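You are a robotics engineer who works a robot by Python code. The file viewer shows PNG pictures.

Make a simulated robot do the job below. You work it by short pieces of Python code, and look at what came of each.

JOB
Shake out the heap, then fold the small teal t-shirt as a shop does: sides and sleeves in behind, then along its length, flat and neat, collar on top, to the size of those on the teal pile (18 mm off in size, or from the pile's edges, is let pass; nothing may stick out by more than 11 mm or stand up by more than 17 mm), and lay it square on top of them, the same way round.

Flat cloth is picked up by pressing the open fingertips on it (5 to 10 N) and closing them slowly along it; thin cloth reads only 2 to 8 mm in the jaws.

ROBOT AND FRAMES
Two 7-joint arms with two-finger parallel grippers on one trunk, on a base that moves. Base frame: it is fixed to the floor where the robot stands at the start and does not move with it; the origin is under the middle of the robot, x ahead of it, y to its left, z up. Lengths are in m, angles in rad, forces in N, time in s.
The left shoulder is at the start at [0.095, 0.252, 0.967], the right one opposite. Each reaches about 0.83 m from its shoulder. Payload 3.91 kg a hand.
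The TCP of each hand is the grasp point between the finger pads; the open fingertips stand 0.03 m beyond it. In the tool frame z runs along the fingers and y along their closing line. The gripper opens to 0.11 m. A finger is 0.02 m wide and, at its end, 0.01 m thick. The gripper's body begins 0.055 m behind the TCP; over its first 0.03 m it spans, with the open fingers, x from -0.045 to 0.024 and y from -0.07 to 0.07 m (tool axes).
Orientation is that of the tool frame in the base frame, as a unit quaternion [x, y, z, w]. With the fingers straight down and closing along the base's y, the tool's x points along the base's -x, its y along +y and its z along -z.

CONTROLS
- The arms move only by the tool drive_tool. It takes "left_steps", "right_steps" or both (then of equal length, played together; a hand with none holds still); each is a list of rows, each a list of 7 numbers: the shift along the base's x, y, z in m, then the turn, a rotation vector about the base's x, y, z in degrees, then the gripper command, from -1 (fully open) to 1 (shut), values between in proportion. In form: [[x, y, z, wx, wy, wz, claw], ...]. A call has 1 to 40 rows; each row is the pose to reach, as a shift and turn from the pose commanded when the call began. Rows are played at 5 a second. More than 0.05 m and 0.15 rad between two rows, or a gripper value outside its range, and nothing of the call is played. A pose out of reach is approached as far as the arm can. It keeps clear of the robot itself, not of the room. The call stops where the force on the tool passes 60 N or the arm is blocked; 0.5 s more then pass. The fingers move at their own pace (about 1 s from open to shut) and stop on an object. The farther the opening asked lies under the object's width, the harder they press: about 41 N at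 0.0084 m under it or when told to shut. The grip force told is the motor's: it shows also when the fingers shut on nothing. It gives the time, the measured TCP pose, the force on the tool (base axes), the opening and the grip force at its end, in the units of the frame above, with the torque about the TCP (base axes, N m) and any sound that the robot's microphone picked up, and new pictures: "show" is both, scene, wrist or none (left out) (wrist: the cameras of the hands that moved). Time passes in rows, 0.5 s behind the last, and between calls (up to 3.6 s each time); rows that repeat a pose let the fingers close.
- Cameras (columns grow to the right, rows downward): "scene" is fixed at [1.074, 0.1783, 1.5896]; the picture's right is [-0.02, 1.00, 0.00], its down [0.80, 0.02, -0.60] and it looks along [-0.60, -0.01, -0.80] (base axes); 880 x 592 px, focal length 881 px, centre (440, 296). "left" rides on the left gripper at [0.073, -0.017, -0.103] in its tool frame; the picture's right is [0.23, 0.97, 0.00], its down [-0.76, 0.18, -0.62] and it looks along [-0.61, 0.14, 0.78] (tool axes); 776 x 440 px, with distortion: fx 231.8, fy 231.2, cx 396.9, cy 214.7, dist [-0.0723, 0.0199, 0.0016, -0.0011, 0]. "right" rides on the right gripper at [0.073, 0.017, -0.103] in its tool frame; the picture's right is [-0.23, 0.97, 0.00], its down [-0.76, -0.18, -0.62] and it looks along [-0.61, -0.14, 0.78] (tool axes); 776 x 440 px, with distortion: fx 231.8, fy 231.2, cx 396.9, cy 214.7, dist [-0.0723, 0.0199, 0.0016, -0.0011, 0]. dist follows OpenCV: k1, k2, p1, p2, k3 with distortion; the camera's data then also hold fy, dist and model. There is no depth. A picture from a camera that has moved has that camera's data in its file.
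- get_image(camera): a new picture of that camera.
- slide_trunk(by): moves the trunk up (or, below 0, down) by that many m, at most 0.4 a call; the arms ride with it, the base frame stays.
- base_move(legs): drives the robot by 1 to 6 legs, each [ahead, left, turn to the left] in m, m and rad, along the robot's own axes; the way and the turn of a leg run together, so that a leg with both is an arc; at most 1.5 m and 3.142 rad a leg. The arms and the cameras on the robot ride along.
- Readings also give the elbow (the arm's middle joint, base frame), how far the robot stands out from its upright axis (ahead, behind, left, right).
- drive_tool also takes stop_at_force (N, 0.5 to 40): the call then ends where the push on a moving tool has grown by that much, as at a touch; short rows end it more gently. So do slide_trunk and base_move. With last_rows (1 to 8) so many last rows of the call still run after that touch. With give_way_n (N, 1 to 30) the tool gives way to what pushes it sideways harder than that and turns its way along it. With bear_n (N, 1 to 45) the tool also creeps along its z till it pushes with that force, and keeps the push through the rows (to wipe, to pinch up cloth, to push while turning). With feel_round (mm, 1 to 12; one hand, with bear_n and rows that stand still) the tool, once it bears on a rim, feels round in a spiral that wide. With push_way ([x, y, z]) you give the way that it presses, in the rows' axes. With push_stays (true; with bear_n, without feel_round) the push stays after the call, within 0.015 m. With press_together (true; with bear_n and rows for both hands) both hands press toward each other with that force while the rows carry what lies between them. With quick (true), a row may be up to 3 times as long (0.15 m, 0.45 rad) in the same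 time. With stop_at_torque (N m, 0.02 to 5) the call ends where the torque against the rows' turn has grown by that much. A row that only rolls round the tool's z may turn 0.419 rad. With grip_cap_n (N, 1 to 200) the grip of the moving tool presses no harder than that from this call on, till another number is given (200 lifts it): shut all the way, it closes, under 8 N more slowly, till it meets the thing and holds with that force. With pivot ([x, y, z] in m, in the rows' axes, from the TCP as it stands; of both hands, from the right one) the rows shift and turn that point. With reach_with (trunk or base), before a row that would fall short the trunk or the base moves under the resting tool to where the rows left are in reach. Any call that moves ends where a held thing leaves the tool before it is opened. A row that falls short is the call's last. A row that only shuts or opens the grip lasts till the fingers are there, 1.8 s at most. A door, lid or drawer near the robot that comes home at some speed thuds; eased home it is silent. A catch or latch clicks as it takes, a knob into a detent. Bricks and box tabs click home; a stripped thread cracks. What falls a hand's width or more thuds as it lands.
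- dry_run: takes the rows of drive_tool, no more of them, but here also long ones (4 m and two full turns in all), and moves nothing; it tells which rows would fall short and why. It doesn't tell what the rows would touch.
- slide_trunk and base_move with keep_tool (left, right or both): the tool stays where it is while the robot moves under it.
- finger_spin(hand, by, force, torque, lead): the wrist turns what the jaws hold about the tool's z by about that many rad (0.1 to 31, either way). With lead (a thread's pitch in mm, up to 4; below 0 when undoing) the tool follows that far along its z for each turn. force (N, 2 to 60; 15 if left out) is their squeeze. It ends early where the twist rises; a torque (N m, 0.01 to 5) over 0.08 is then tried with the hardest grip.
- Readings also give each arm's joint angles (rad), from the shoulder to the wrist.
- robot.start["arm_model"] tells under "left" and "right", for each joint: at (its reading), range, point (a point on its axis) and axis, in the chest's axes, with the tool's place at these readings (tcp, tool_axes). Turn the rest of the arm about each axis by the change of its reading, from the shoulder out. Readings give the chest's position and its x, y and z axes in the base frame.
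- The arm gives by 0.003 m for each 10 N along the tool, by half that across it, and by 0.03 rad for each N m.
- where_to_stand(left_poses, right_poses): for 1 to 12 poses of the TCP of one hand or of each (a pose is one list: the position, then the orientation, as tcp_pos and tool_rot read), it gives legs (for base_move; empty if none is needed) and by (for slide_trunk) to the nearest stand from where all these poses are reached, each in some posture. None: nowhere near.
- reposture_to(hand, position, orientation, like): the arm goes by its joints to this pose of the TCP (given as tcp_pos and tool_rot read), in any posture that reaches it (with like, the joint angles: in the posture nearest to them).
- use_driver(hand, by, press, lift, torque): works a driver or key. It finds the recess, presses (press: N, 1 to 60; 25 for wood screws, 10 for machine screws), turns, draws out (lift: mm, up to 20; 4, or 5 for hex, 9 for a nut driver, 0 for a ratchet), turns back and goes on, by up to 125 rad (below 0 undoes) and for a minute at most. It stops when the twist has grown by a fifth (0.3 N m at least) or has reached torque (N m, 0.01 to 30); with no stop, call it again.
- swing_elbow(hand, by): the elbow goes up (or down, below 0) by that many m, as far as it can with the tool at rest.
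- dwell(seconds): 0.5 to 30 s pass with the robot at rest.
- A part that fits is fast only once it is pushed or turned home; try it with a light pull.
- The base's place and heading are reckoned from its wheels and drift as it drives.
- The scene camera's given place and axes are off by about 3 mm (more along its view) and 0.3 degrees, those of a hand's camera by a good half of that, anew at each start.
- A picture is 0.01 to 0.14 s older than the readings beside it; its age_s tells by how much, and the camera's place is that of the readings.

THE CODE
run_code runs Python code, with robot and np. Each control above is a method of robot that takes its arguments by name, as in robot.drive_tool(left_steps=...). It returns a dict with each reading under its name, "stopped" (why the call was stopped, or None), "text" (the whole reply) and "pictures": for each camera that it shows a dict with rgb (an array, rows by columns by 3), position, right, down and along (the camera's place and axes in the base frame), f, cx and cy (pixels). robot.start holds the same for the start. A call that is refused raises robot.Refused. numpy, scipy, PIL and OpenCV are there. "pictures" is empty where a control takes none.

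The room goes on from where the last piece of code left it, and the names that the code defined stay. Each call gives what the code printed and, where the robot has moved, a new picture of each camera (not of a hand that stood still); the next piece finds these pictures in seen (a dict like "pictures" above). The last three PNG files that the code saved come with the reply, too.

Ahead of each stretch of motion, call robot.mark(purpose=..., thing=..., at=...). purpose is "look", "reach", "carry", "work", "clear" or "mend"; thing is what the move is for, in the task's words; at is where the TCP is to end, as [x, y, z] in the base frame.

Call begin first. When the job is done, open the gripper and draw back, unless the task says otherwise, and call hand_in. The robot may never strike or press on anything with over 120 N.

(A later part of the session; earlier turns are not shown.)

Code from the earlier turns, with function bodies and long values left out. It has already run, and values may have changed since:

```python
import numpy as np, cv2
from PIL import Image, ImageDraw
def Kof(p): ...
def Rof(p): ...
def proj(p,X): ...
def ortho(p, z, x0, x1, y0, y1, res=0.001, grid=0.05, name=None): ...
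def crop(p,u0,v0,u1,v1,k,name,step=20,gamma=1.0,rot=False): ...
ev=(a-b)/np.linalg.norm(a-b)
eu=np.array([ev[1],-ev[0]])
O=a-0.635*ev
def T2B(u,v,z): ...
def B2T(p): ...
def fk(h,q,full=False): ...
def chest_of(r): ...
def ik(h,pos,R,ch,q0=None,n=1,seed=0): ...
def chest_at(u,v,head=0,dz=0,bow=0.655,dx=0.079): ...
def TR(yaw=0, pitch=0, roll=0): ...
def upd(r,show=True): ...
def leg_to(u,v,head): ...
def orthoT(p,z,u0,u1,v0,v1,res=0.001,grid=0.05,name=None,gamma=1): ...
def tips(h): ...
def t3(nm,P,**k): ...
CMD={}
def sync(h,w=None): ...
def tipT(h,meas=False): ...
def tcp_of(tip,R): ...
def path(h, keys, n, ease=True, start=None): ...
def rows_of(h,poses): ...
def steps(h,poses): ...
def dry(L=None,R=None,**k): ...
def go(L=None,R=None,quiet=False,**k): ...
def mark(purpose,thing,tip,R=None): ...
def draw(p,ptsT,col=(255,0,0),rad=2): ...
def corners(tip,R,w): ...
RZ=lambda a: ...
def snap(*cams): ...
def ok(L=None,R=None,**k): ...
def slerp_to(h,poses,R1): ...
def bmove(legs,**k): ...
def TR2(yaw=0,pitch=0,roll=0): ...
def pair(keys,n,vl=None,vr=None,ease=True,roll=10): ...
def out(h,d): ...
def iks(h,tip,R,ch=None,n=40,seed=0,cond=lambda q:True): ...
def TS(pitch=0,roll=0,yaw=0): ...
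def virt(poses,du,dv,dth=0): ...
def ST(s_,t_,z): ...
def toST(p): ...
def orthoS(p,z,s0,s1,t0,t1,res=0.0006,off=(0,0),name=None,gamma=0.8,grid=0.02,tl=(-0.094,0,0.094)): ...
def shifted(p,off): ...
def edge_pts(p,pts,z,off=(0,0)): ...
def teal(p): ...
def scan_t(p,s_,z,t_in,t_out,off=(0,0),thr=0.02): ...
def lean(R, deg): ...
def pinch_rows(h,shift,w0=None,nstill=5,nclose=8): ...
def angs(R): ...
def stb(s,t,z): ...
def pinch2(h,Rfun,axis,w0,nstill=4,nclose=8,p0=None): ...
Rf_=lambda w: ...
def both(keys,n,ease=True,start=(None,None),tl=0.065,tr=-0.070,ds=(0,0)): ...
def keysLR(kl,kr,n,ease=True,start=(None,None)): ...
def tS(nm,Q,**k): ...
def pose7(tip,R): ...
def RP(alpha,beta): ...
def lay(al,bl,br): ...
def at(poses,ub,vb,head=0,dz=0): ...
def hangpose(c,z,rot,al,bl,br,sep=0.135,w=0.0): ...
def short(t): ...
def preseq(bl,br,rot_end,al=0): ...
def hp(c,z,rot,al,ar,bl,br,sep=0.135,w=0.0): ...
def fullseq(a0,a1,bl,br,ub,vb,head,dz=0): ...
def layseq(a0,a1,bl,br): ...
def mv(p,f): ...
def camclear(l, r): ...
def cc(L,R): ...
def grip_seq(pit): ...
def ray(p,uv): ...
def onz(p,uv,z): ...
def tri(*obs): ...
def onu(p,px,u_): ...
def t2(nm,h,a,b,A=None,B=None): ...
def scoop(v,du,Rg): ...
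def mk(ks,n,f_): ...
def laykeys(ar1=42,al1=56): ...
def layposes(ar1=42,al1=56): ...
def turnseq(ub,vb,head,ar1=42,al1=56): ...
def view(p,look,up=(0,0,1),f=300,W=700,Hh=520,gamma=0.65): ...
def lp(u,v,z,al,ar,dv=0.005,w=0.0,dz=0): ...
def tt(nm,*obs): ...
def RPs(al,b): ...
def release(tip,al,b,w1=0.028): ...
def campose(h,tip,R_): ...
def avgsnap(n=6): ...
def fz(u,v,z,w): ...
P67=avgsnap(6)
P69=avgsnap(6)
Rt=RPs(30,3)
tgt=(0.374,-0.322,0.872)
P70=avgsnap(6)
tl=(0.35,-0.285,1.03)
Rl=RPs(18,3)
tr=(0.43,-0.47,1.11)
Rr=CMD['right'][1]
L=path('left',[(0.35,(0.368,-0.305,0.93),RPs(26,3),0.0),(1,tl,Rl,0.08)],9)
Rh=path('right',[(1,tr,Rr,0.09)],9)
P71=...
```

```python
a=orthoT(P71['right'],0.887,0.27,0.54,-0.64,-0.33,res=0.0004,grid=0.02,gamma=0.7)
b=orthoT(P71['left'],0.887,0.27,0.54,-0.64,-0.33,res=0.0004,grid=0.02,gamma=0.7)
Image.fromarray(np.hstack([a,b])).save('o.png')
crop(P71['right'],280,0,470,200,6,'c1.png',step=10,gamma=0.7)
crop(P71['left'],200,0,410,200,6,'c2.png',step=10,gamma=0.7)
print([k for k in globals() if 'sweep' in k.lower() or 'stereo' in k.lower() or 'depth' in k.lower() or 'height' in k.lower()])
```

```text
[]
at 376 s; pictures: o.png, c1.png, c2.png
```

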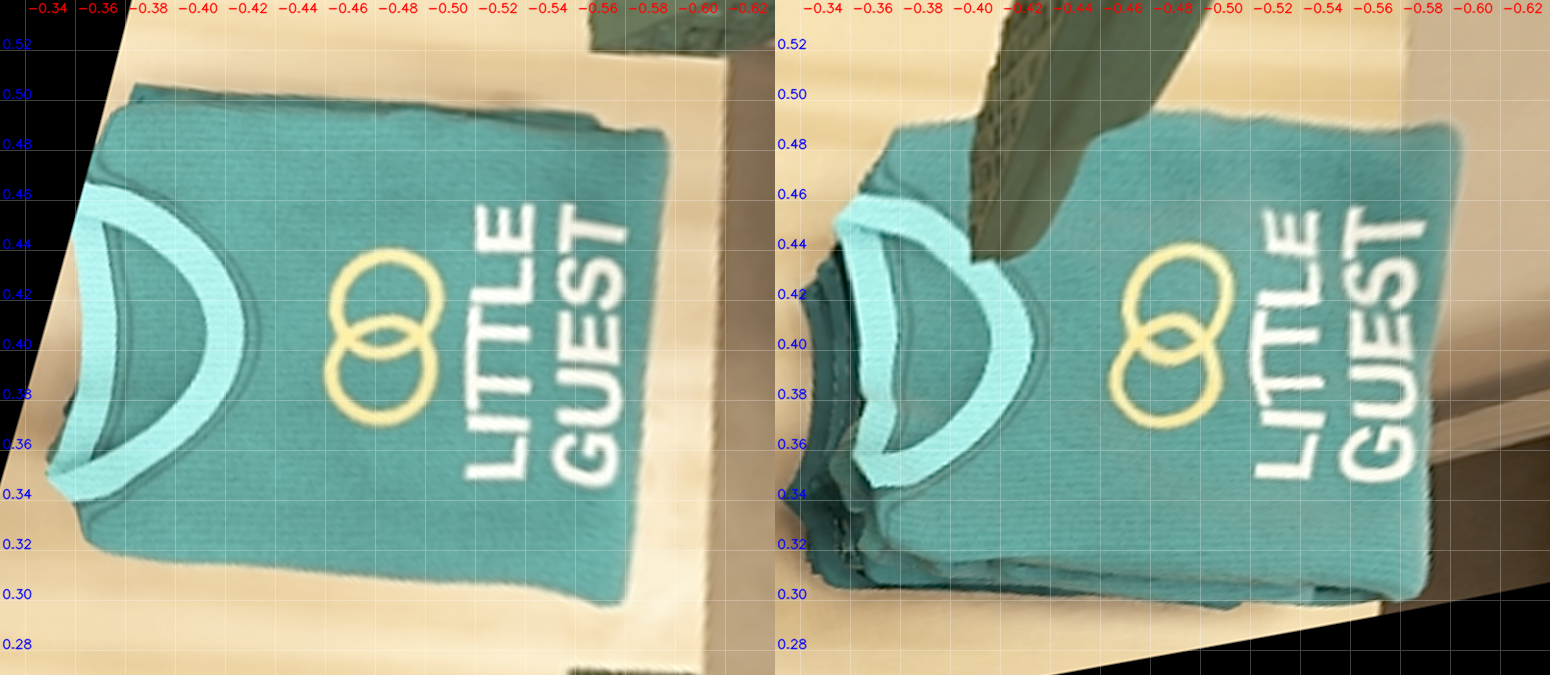

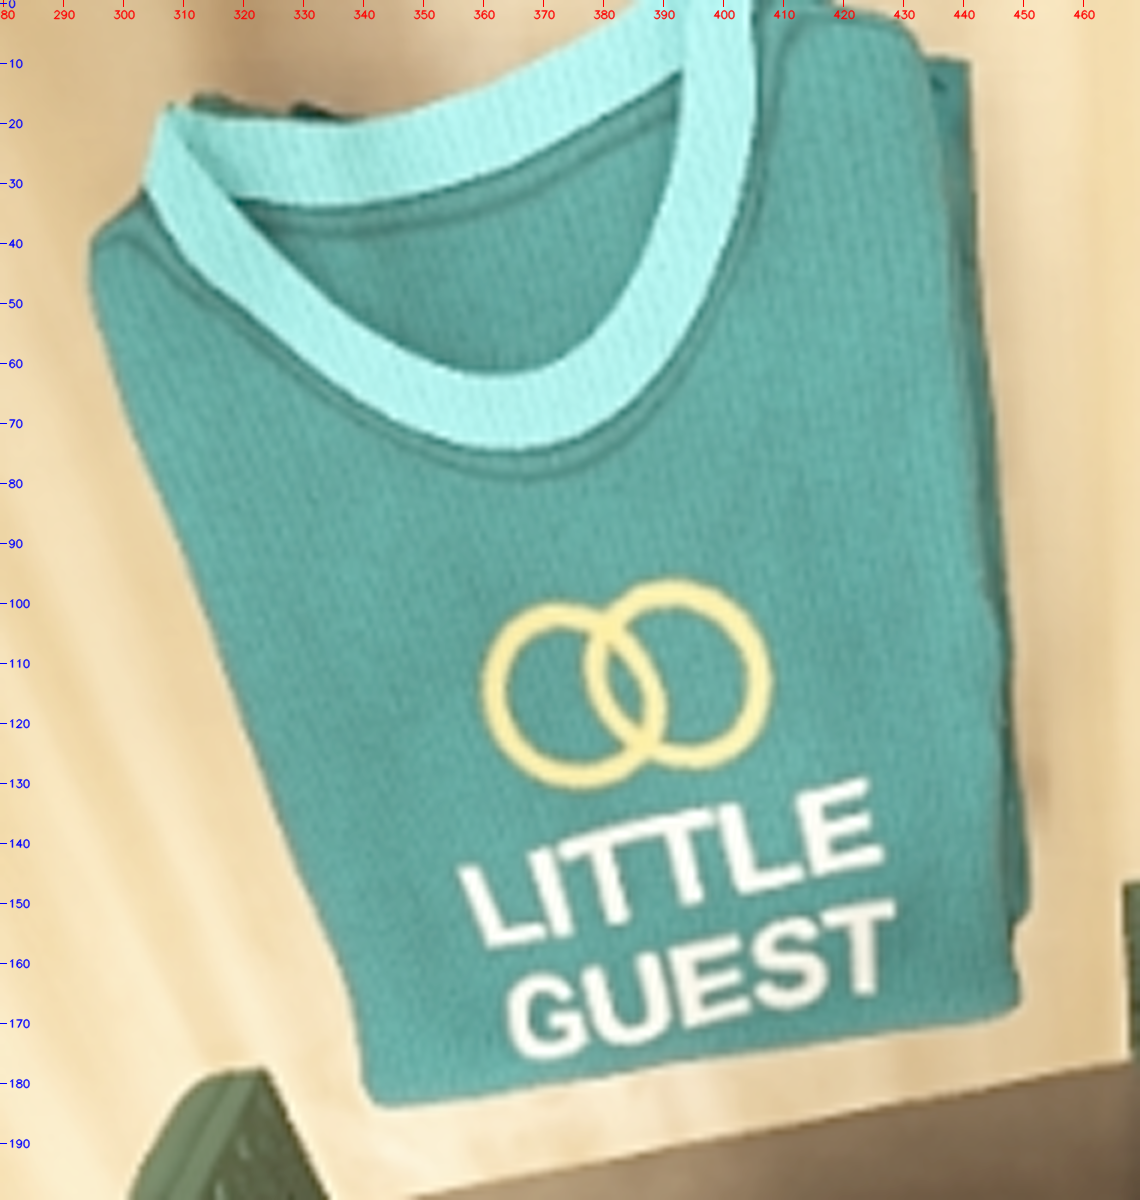

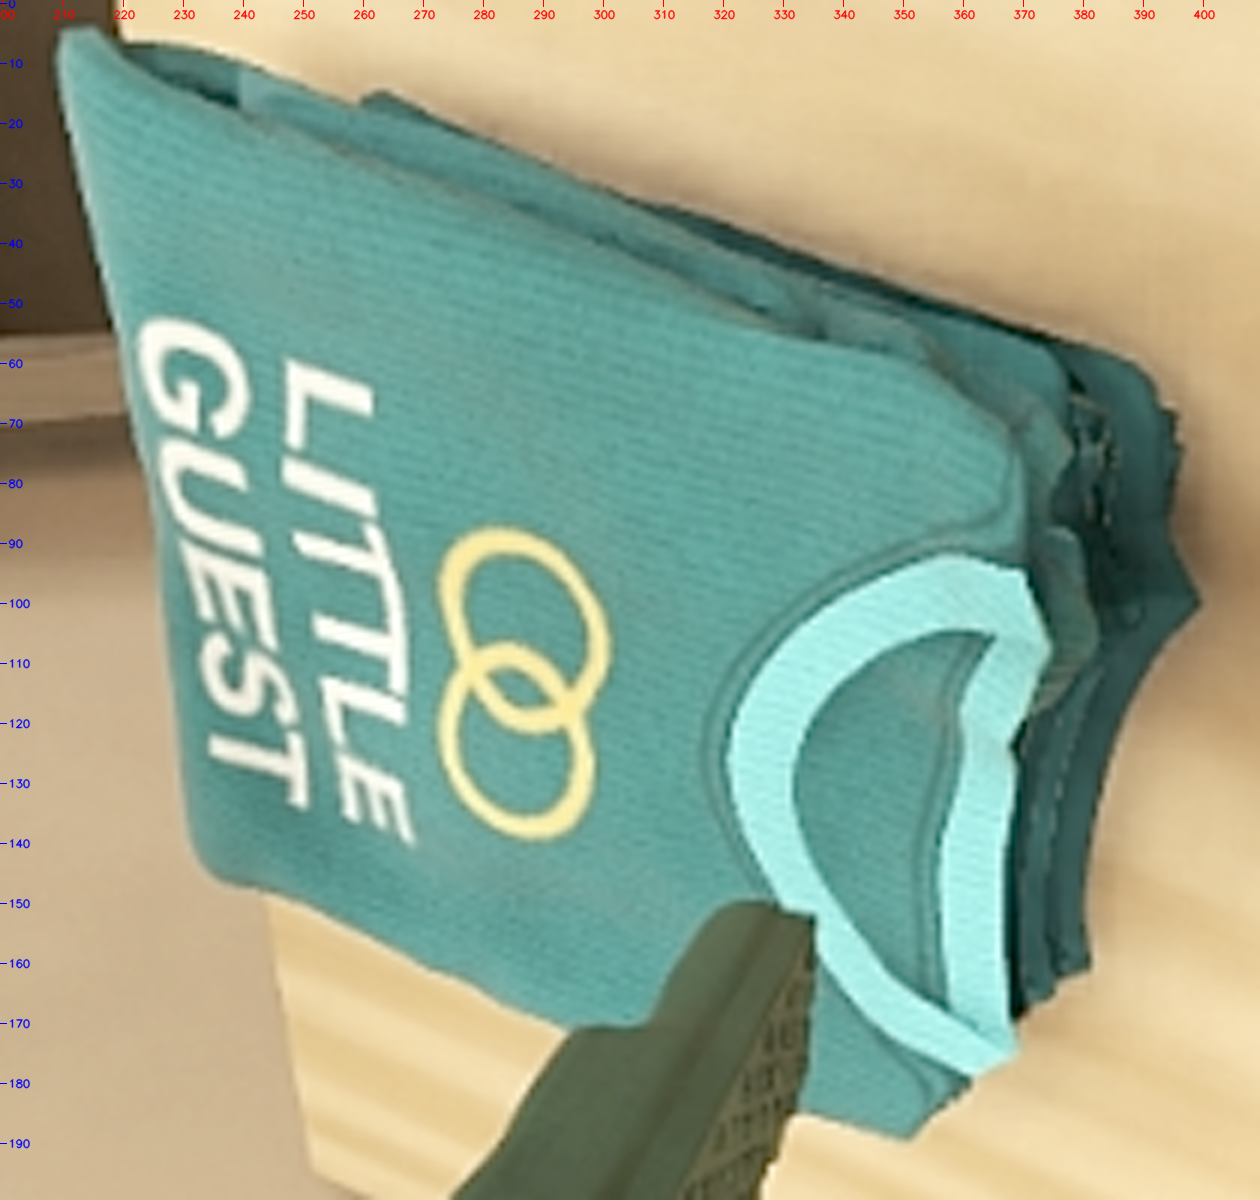

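```python
def gray(p): 
    q=dict(p); g=p['rgb'].astype(np.float32); return q,g
def sweep(A,B,u0,u1,v0,v1,zs,res=0.001,win=17,offB=(0,0,0),sig=2.5):
    us=np.arange(u1,u0,-res); vs=np.arange(v1,v0,-res)
    U,V=np.meshgrid(us,vs,indexing='ij'); sc=[]
    for z in zs:
        ims=[]
        for p,o in((A,(0,0,0)),(B,offB)):
            XY=O+(U+o[0])[...,None]*eu+(V+o[1])[...,None]*ev
            uv=proj(p,np.concatenate([XY,np.full(U.shape+(1,),z+o[2])],-1)).astype(np.float32)
            g=cv2.remap(p['rgb'].astype(np.float32).mean(-1),uv[...,0],uv[...,1],cv2.INTER_CUBIC)
            g=np.log(np.clip(g,1,None)+10); g=cv2.GaussianBlur(g,(0,0),0.7)-cv2.GaussianBlur(g,(0,0),sig); ims.append(g)
        a,b=ims; bl=lambda x:cv2.blur(x,(win,win))
        sc.append((bl(a*b)-bl(a)*bl(b))/np.sqrt(np.clip((bl(a*a)-bl(a)**2)*(bl(b*b)-bl(b)**2),1e-14,None)))
    sc=np.array(sc); return us,vs,np.array(zs)[sc.argmax(0)],sc.max(0)
zs=np.arange(0.862,0.915,0.001)
for nm,A,B in(('71-70',P71['left'],P70['left']),('71-67',P71['left'],P67['left']),('67-70',P67['left'],P70['left'])):
    us,vs,Z,C=sweep(A,B,0.30,0.505,-0.605,-0.35,zs)
    print(nm); print('     '+' '.join('%5.0f'%(vs[j]*1000) for j in range(8,len(vs),16)))
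    for i in range(8,len(us),15):
        print('%4.0f '%(us[i]*1000)+' '.join(('%5.0f'%(Z[i,j]*1000) if C[i,j]>0.55 else '    .') for j in range(8,len(vs),16)))
```

```text
71-70
      -358  -374  -390  -406  -422  -438  -454  -470  -486  -502  -518  -534  -550  -566  -582  -598
 497     .     .     .     .     .     .     .     .   911     .   890   891   892     .   890   892
 482     .     .     .     .     .     .     .     .   892     .   890   891   892     .   891   895
 467     .     .   881     .     .     .     .     .     .     .     .     .   883     .     .   895
 452   873   877   880   880     .     .     .     .   884   889     .     .   885   887   887   894
 437   872   871   880     .     .     .     .   892   890   891     .     .   886   886   890   893
 422   873   874   879   880   881   883     .   892     .   889     .   885   887   888   892   891
 407   875   874   880     .   882   886     .   889   887   887   886   885   882   890   890   891
 392     .   877   877   884   883   887   886   886     .   884   885   886   884   889   876     .
 377   914     .   889   886   886   887     .   883   882   888     .   889   886   891   876     .
 362     .     .   891   888   886     .     .   884   882   880     .   889     .   877     .     .
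 347   877     .   892   890     .     .     .     .     .     .     .   886   887   886   881     .
 332     .   891     .     .     .     .     .     .     .     .     .     .     .     .     .     .
 317     .     .     .   875     .   876   875   868     .     .     .     .     .     .     .     .
 302   873   901   891   912   904     .   905     .   885     .     .     .     .     .     .     .
71-67
      -358  -374  -390  -406  -422  -438  -454  -470  -486  -502  -518  -534  -550  -566  -582  -598
 497     .     .   877   877     .     .     .     .     .   888   889   890   890   889   888   891
 482     .     .   881     .     .     .     .     .   891   889   889   890   891   889   888   894
 467     .   878   881     .     .     .     .     .     .     .     .   884   883     .   897   896
 452     .   878   880   882     .     .     .     .   886   888   889   888   887   886   886   894
 437     .   882   880   877     .     .     .   888   887   891   891   886   887   887   890   895
 422     .   884   877   882   883   884   895   893   886   892   888   885   889   888   894   893
 407   885   885   864   887   886   888   894   889   885   896   888   884   883   891   896   892
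 392   877   884   877   870   865   862   894   888   883   887   887   885   885   887   892   907
 377     .   910   878   873   870   865   888   883   881   876   868   888   883   890   894     .
 362     .   878   873   871   873   883   885   884   881   882   892   884   893   894   894     .
 347   895   892     .   873   880   883     .     .     .     .   888   885   888   885   879   873
 332     .   893   888   884   885     .     .     .     .     .     .     .     .   898   894     .
 317     .     .   873   880   872   874   879   876   873   870   872   864   862   899   897     .
 302     .     .     .     .     .     .   862   884   877   915   864   911   870   900   899   899
67-70
      -358  -374  -390  -406  -422  -438  -454  -470  -486  -502  -518  -534  -550  -566  -582  -598
 497     .     .     .     .     .   883   890   891   892   891   891   891   891     .   891   892
 482     .     .     .     .   884   889   891   892   892   891   891   891   893   894   893   895
 467     .   877   881   881   882   882   883   883   887   886     .     .   889   886     .   894
 452   867   877   880   880   879   881   883     .   885   889     .     .   884   886   886   893
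 437     .   877   880   880   880   881   884   892   891   891     .   886   885   885   891   892
 422     .   871   879   879   881   883   887   891   892   889   888   886   887   887   890   891
 407     .   874   879     .   882   885   887   889   887   885   885   885   887   890   890   868
 392     .     .   876   882   881   886   886   885   886   884   885   887   890   890     .   870
 377   870     .   886   883   884   885     .   883   883   886   907   890   891   892   892     .
 362     .   891   885   884   884     .     .   884   887   888   891   888   888   892     .     .
 347   870   893   885   884     .     .     .     .     .     .   888   887   887   887   883   865
 332     .     .     .     .     .     .     .     .     .     .     .     .     .     .     .   905
 317     .   866   905   903   893   883   870   862   862     .   863     .     .     .     .     .
 302     .     .   909   899   891   883   872   862     .   873   867   865     .     .     .     .
at 376 s; pictures: none, as the robot has not moved
```

```python
crop(P71['left'],200,0,280,70,12,'c1.png',step=5,gamma=0.6)
crop(P67['left'],165,0,265,70,11,'c2.png',step=5,gamma=0.6)
crop(P71['right'],320,140,390,195,14,'c3.png',step=5,gamma=0.6)
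```

```text
at 376 s; pictures: c1.png, c2.png, c3.png
```

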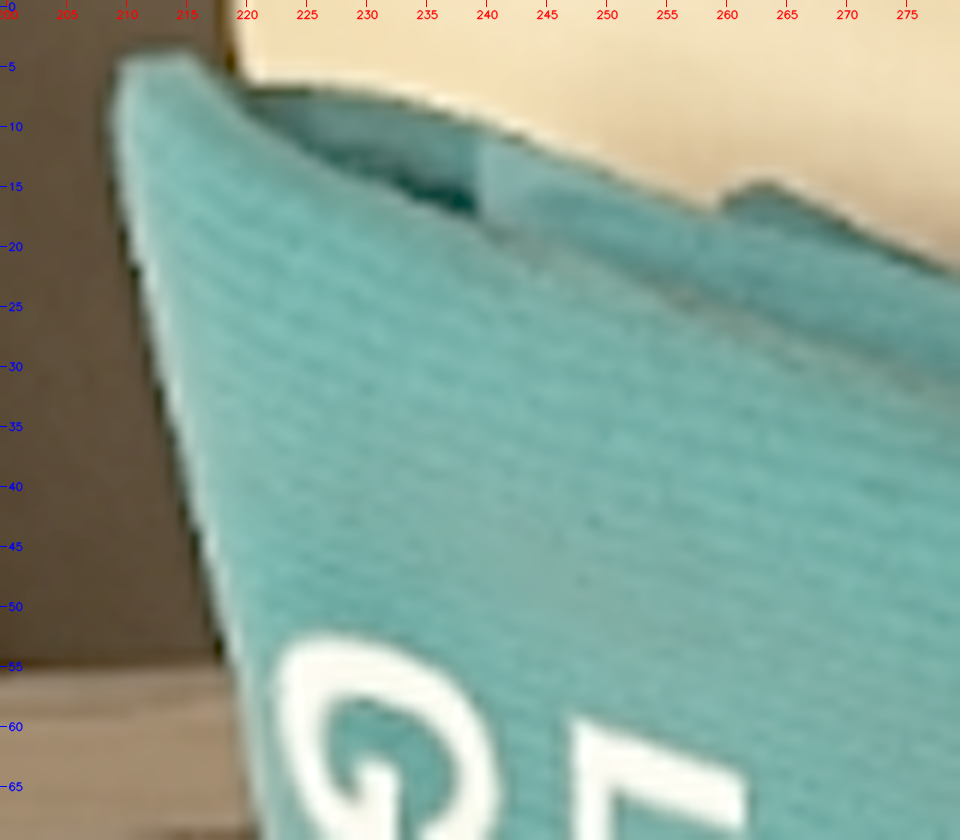

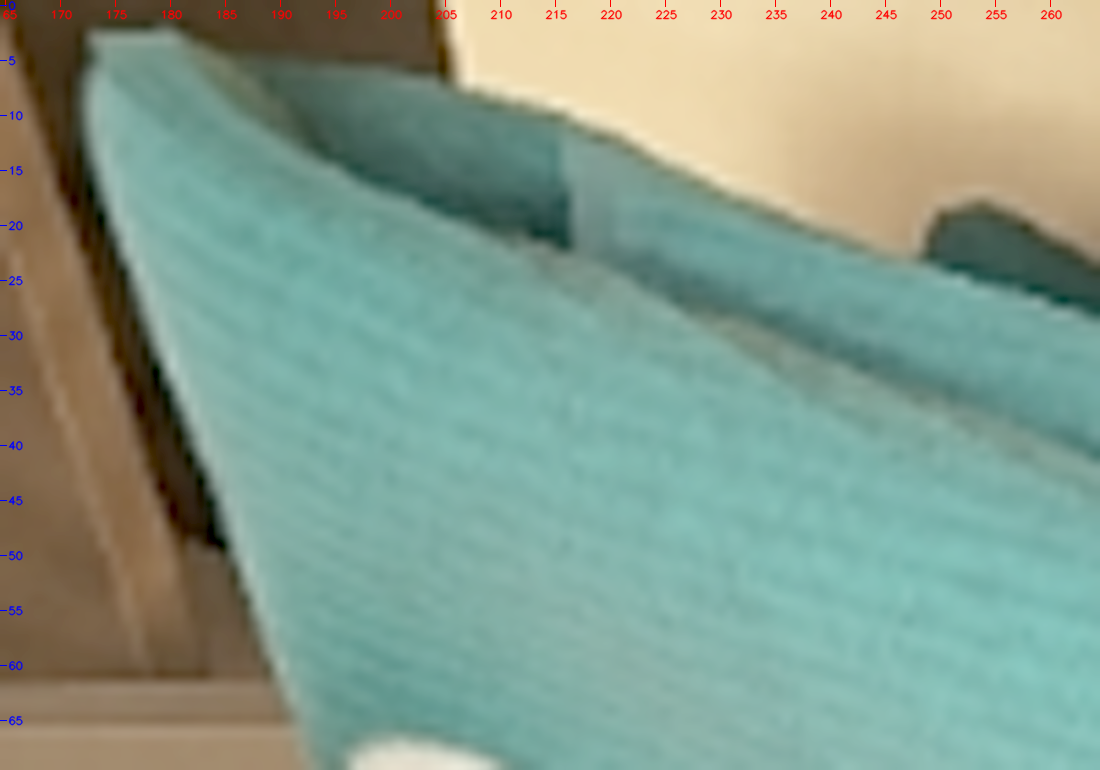

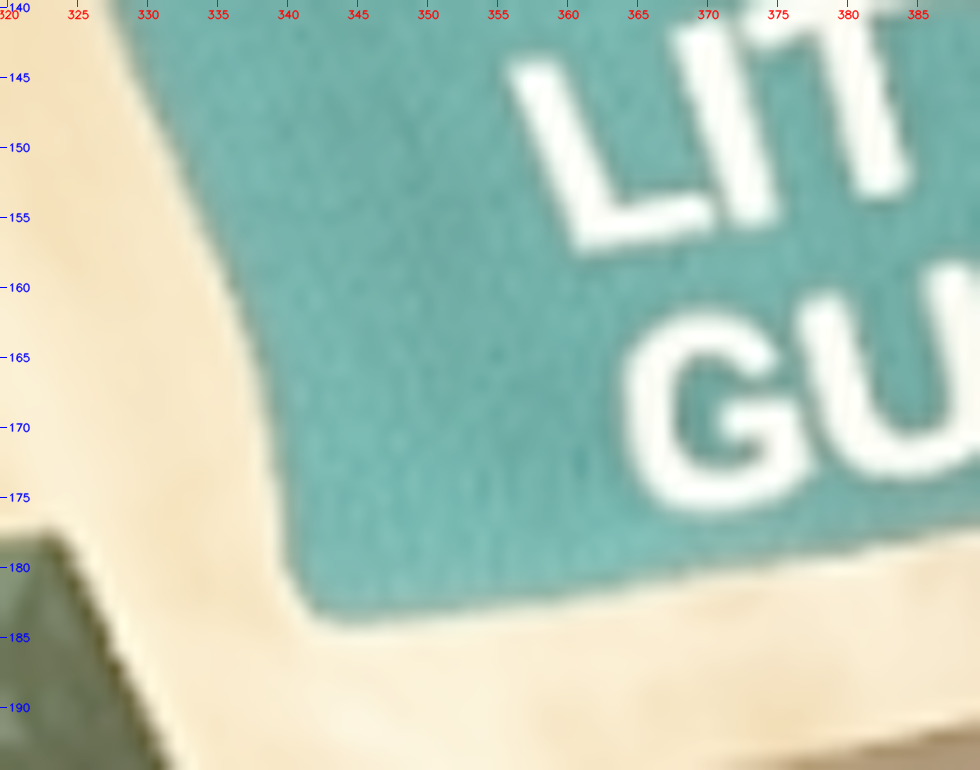

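```python
A,B,Cc=P71['left'],P67['left'],P71['right']
tt('corner1',(A,(209.7,4.7)),(B,(173,2.7)))
tt('corner2',(A,(215,3.7)),(B,(180.5,2.2)))
tt('lower pt',(A,(239.3,9.7)),(B,(215.5,10)))
tt('pile corner',(A,(263,14.6)),(B,(253.5,17.8)))
tt('corner LR',(A,(209.7,4.7)),(Cc,(342,183.3)))
tt('corner2 LR',(A,(215,3.7)),(Cc,(340,179)))
tt('L foot LR',(A,(247.3,59.3)),(Cc,(360.7,157.5)))
tt('L top LR',(A,(261.5,64)),(Cc,(356,144)))
tt('L foot LL',(A,(247.3,59.3)),(B,(225.3,75.5)))
tt('L top LL',(A,(261.5,64)),(B,(242.7,81.5)))
for z in(0.885,0.89,0.895,0.9,0.905): print(z,B2T(onz(A,(209.7,4.7),z)).round(4),B2T(onz(B,(173,2.7),z)).round(4),B2T(onz(Cc,(342,183.3),z)).round(4))
```

```text
corner1 [ 0.2999 -0.579   0.8939] [0.0008, 0.0008]
corner2 [ 0.298  -0.5744  0.8907] [0.0006, 0.0006]
lower pt [ 0.2985 -0.5608  0.871 ] [0.001, 0.001]
pile corner [ 0.3019 -0.5736  0.8189] [0.0006, 0.0006]
corner LR [ 0.3014 -0.5734  0.8969] [0.0016, 0.0016]
corner2 LR [ 0.2998 -0.5662  0.8951] [0.0027, 0.0027]
L foot LR [ 0.3482 -0.5391  0.8901] [0.0012, 0.0012]
L top LR [ 0.3488 -0.5157  0.8911] [0.002, 0.002]
L foot LL [ 0.3472 -0.5425  0.8885] [0.0009, 0.0009]
L top LL [ 0.3484 -0.524   0.885 ] [0.0011, 0.0011]
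0.885 [ 0.3018 -0.5895  0.885 ] [ 0.3006 -0.5938  0.885 ] [ 0.2978 -0.5781  0.885 ]
0.89 [ 0.3012 -0.5835  0.89  ] [ 0.2998 -0.5856  0.89  ] [ 0.2999 -0.5756  0.89  ]
0.895 [ 0.3006 -0.5776  0.895 ] [ 0.2989 -0.5774  0.895 ] [ 0.302  -0.5731  0.895 ]
0.9 [ 0.3001 -0.5716  0.9   ] [ 0.2981 -0.5691  0.9   ] [ 0.3041 -0.5705  0.9   ]
0.905 [ 0.2995 -0.5657  0.905 ] [ 0.2972 -0.5609  0.905 ] [ 0.3062 -0.568   0.905 ]
at 376 s; pictures: none, as the robot has not moved
```

Request:
hand_in()

```text
Handed in.
```

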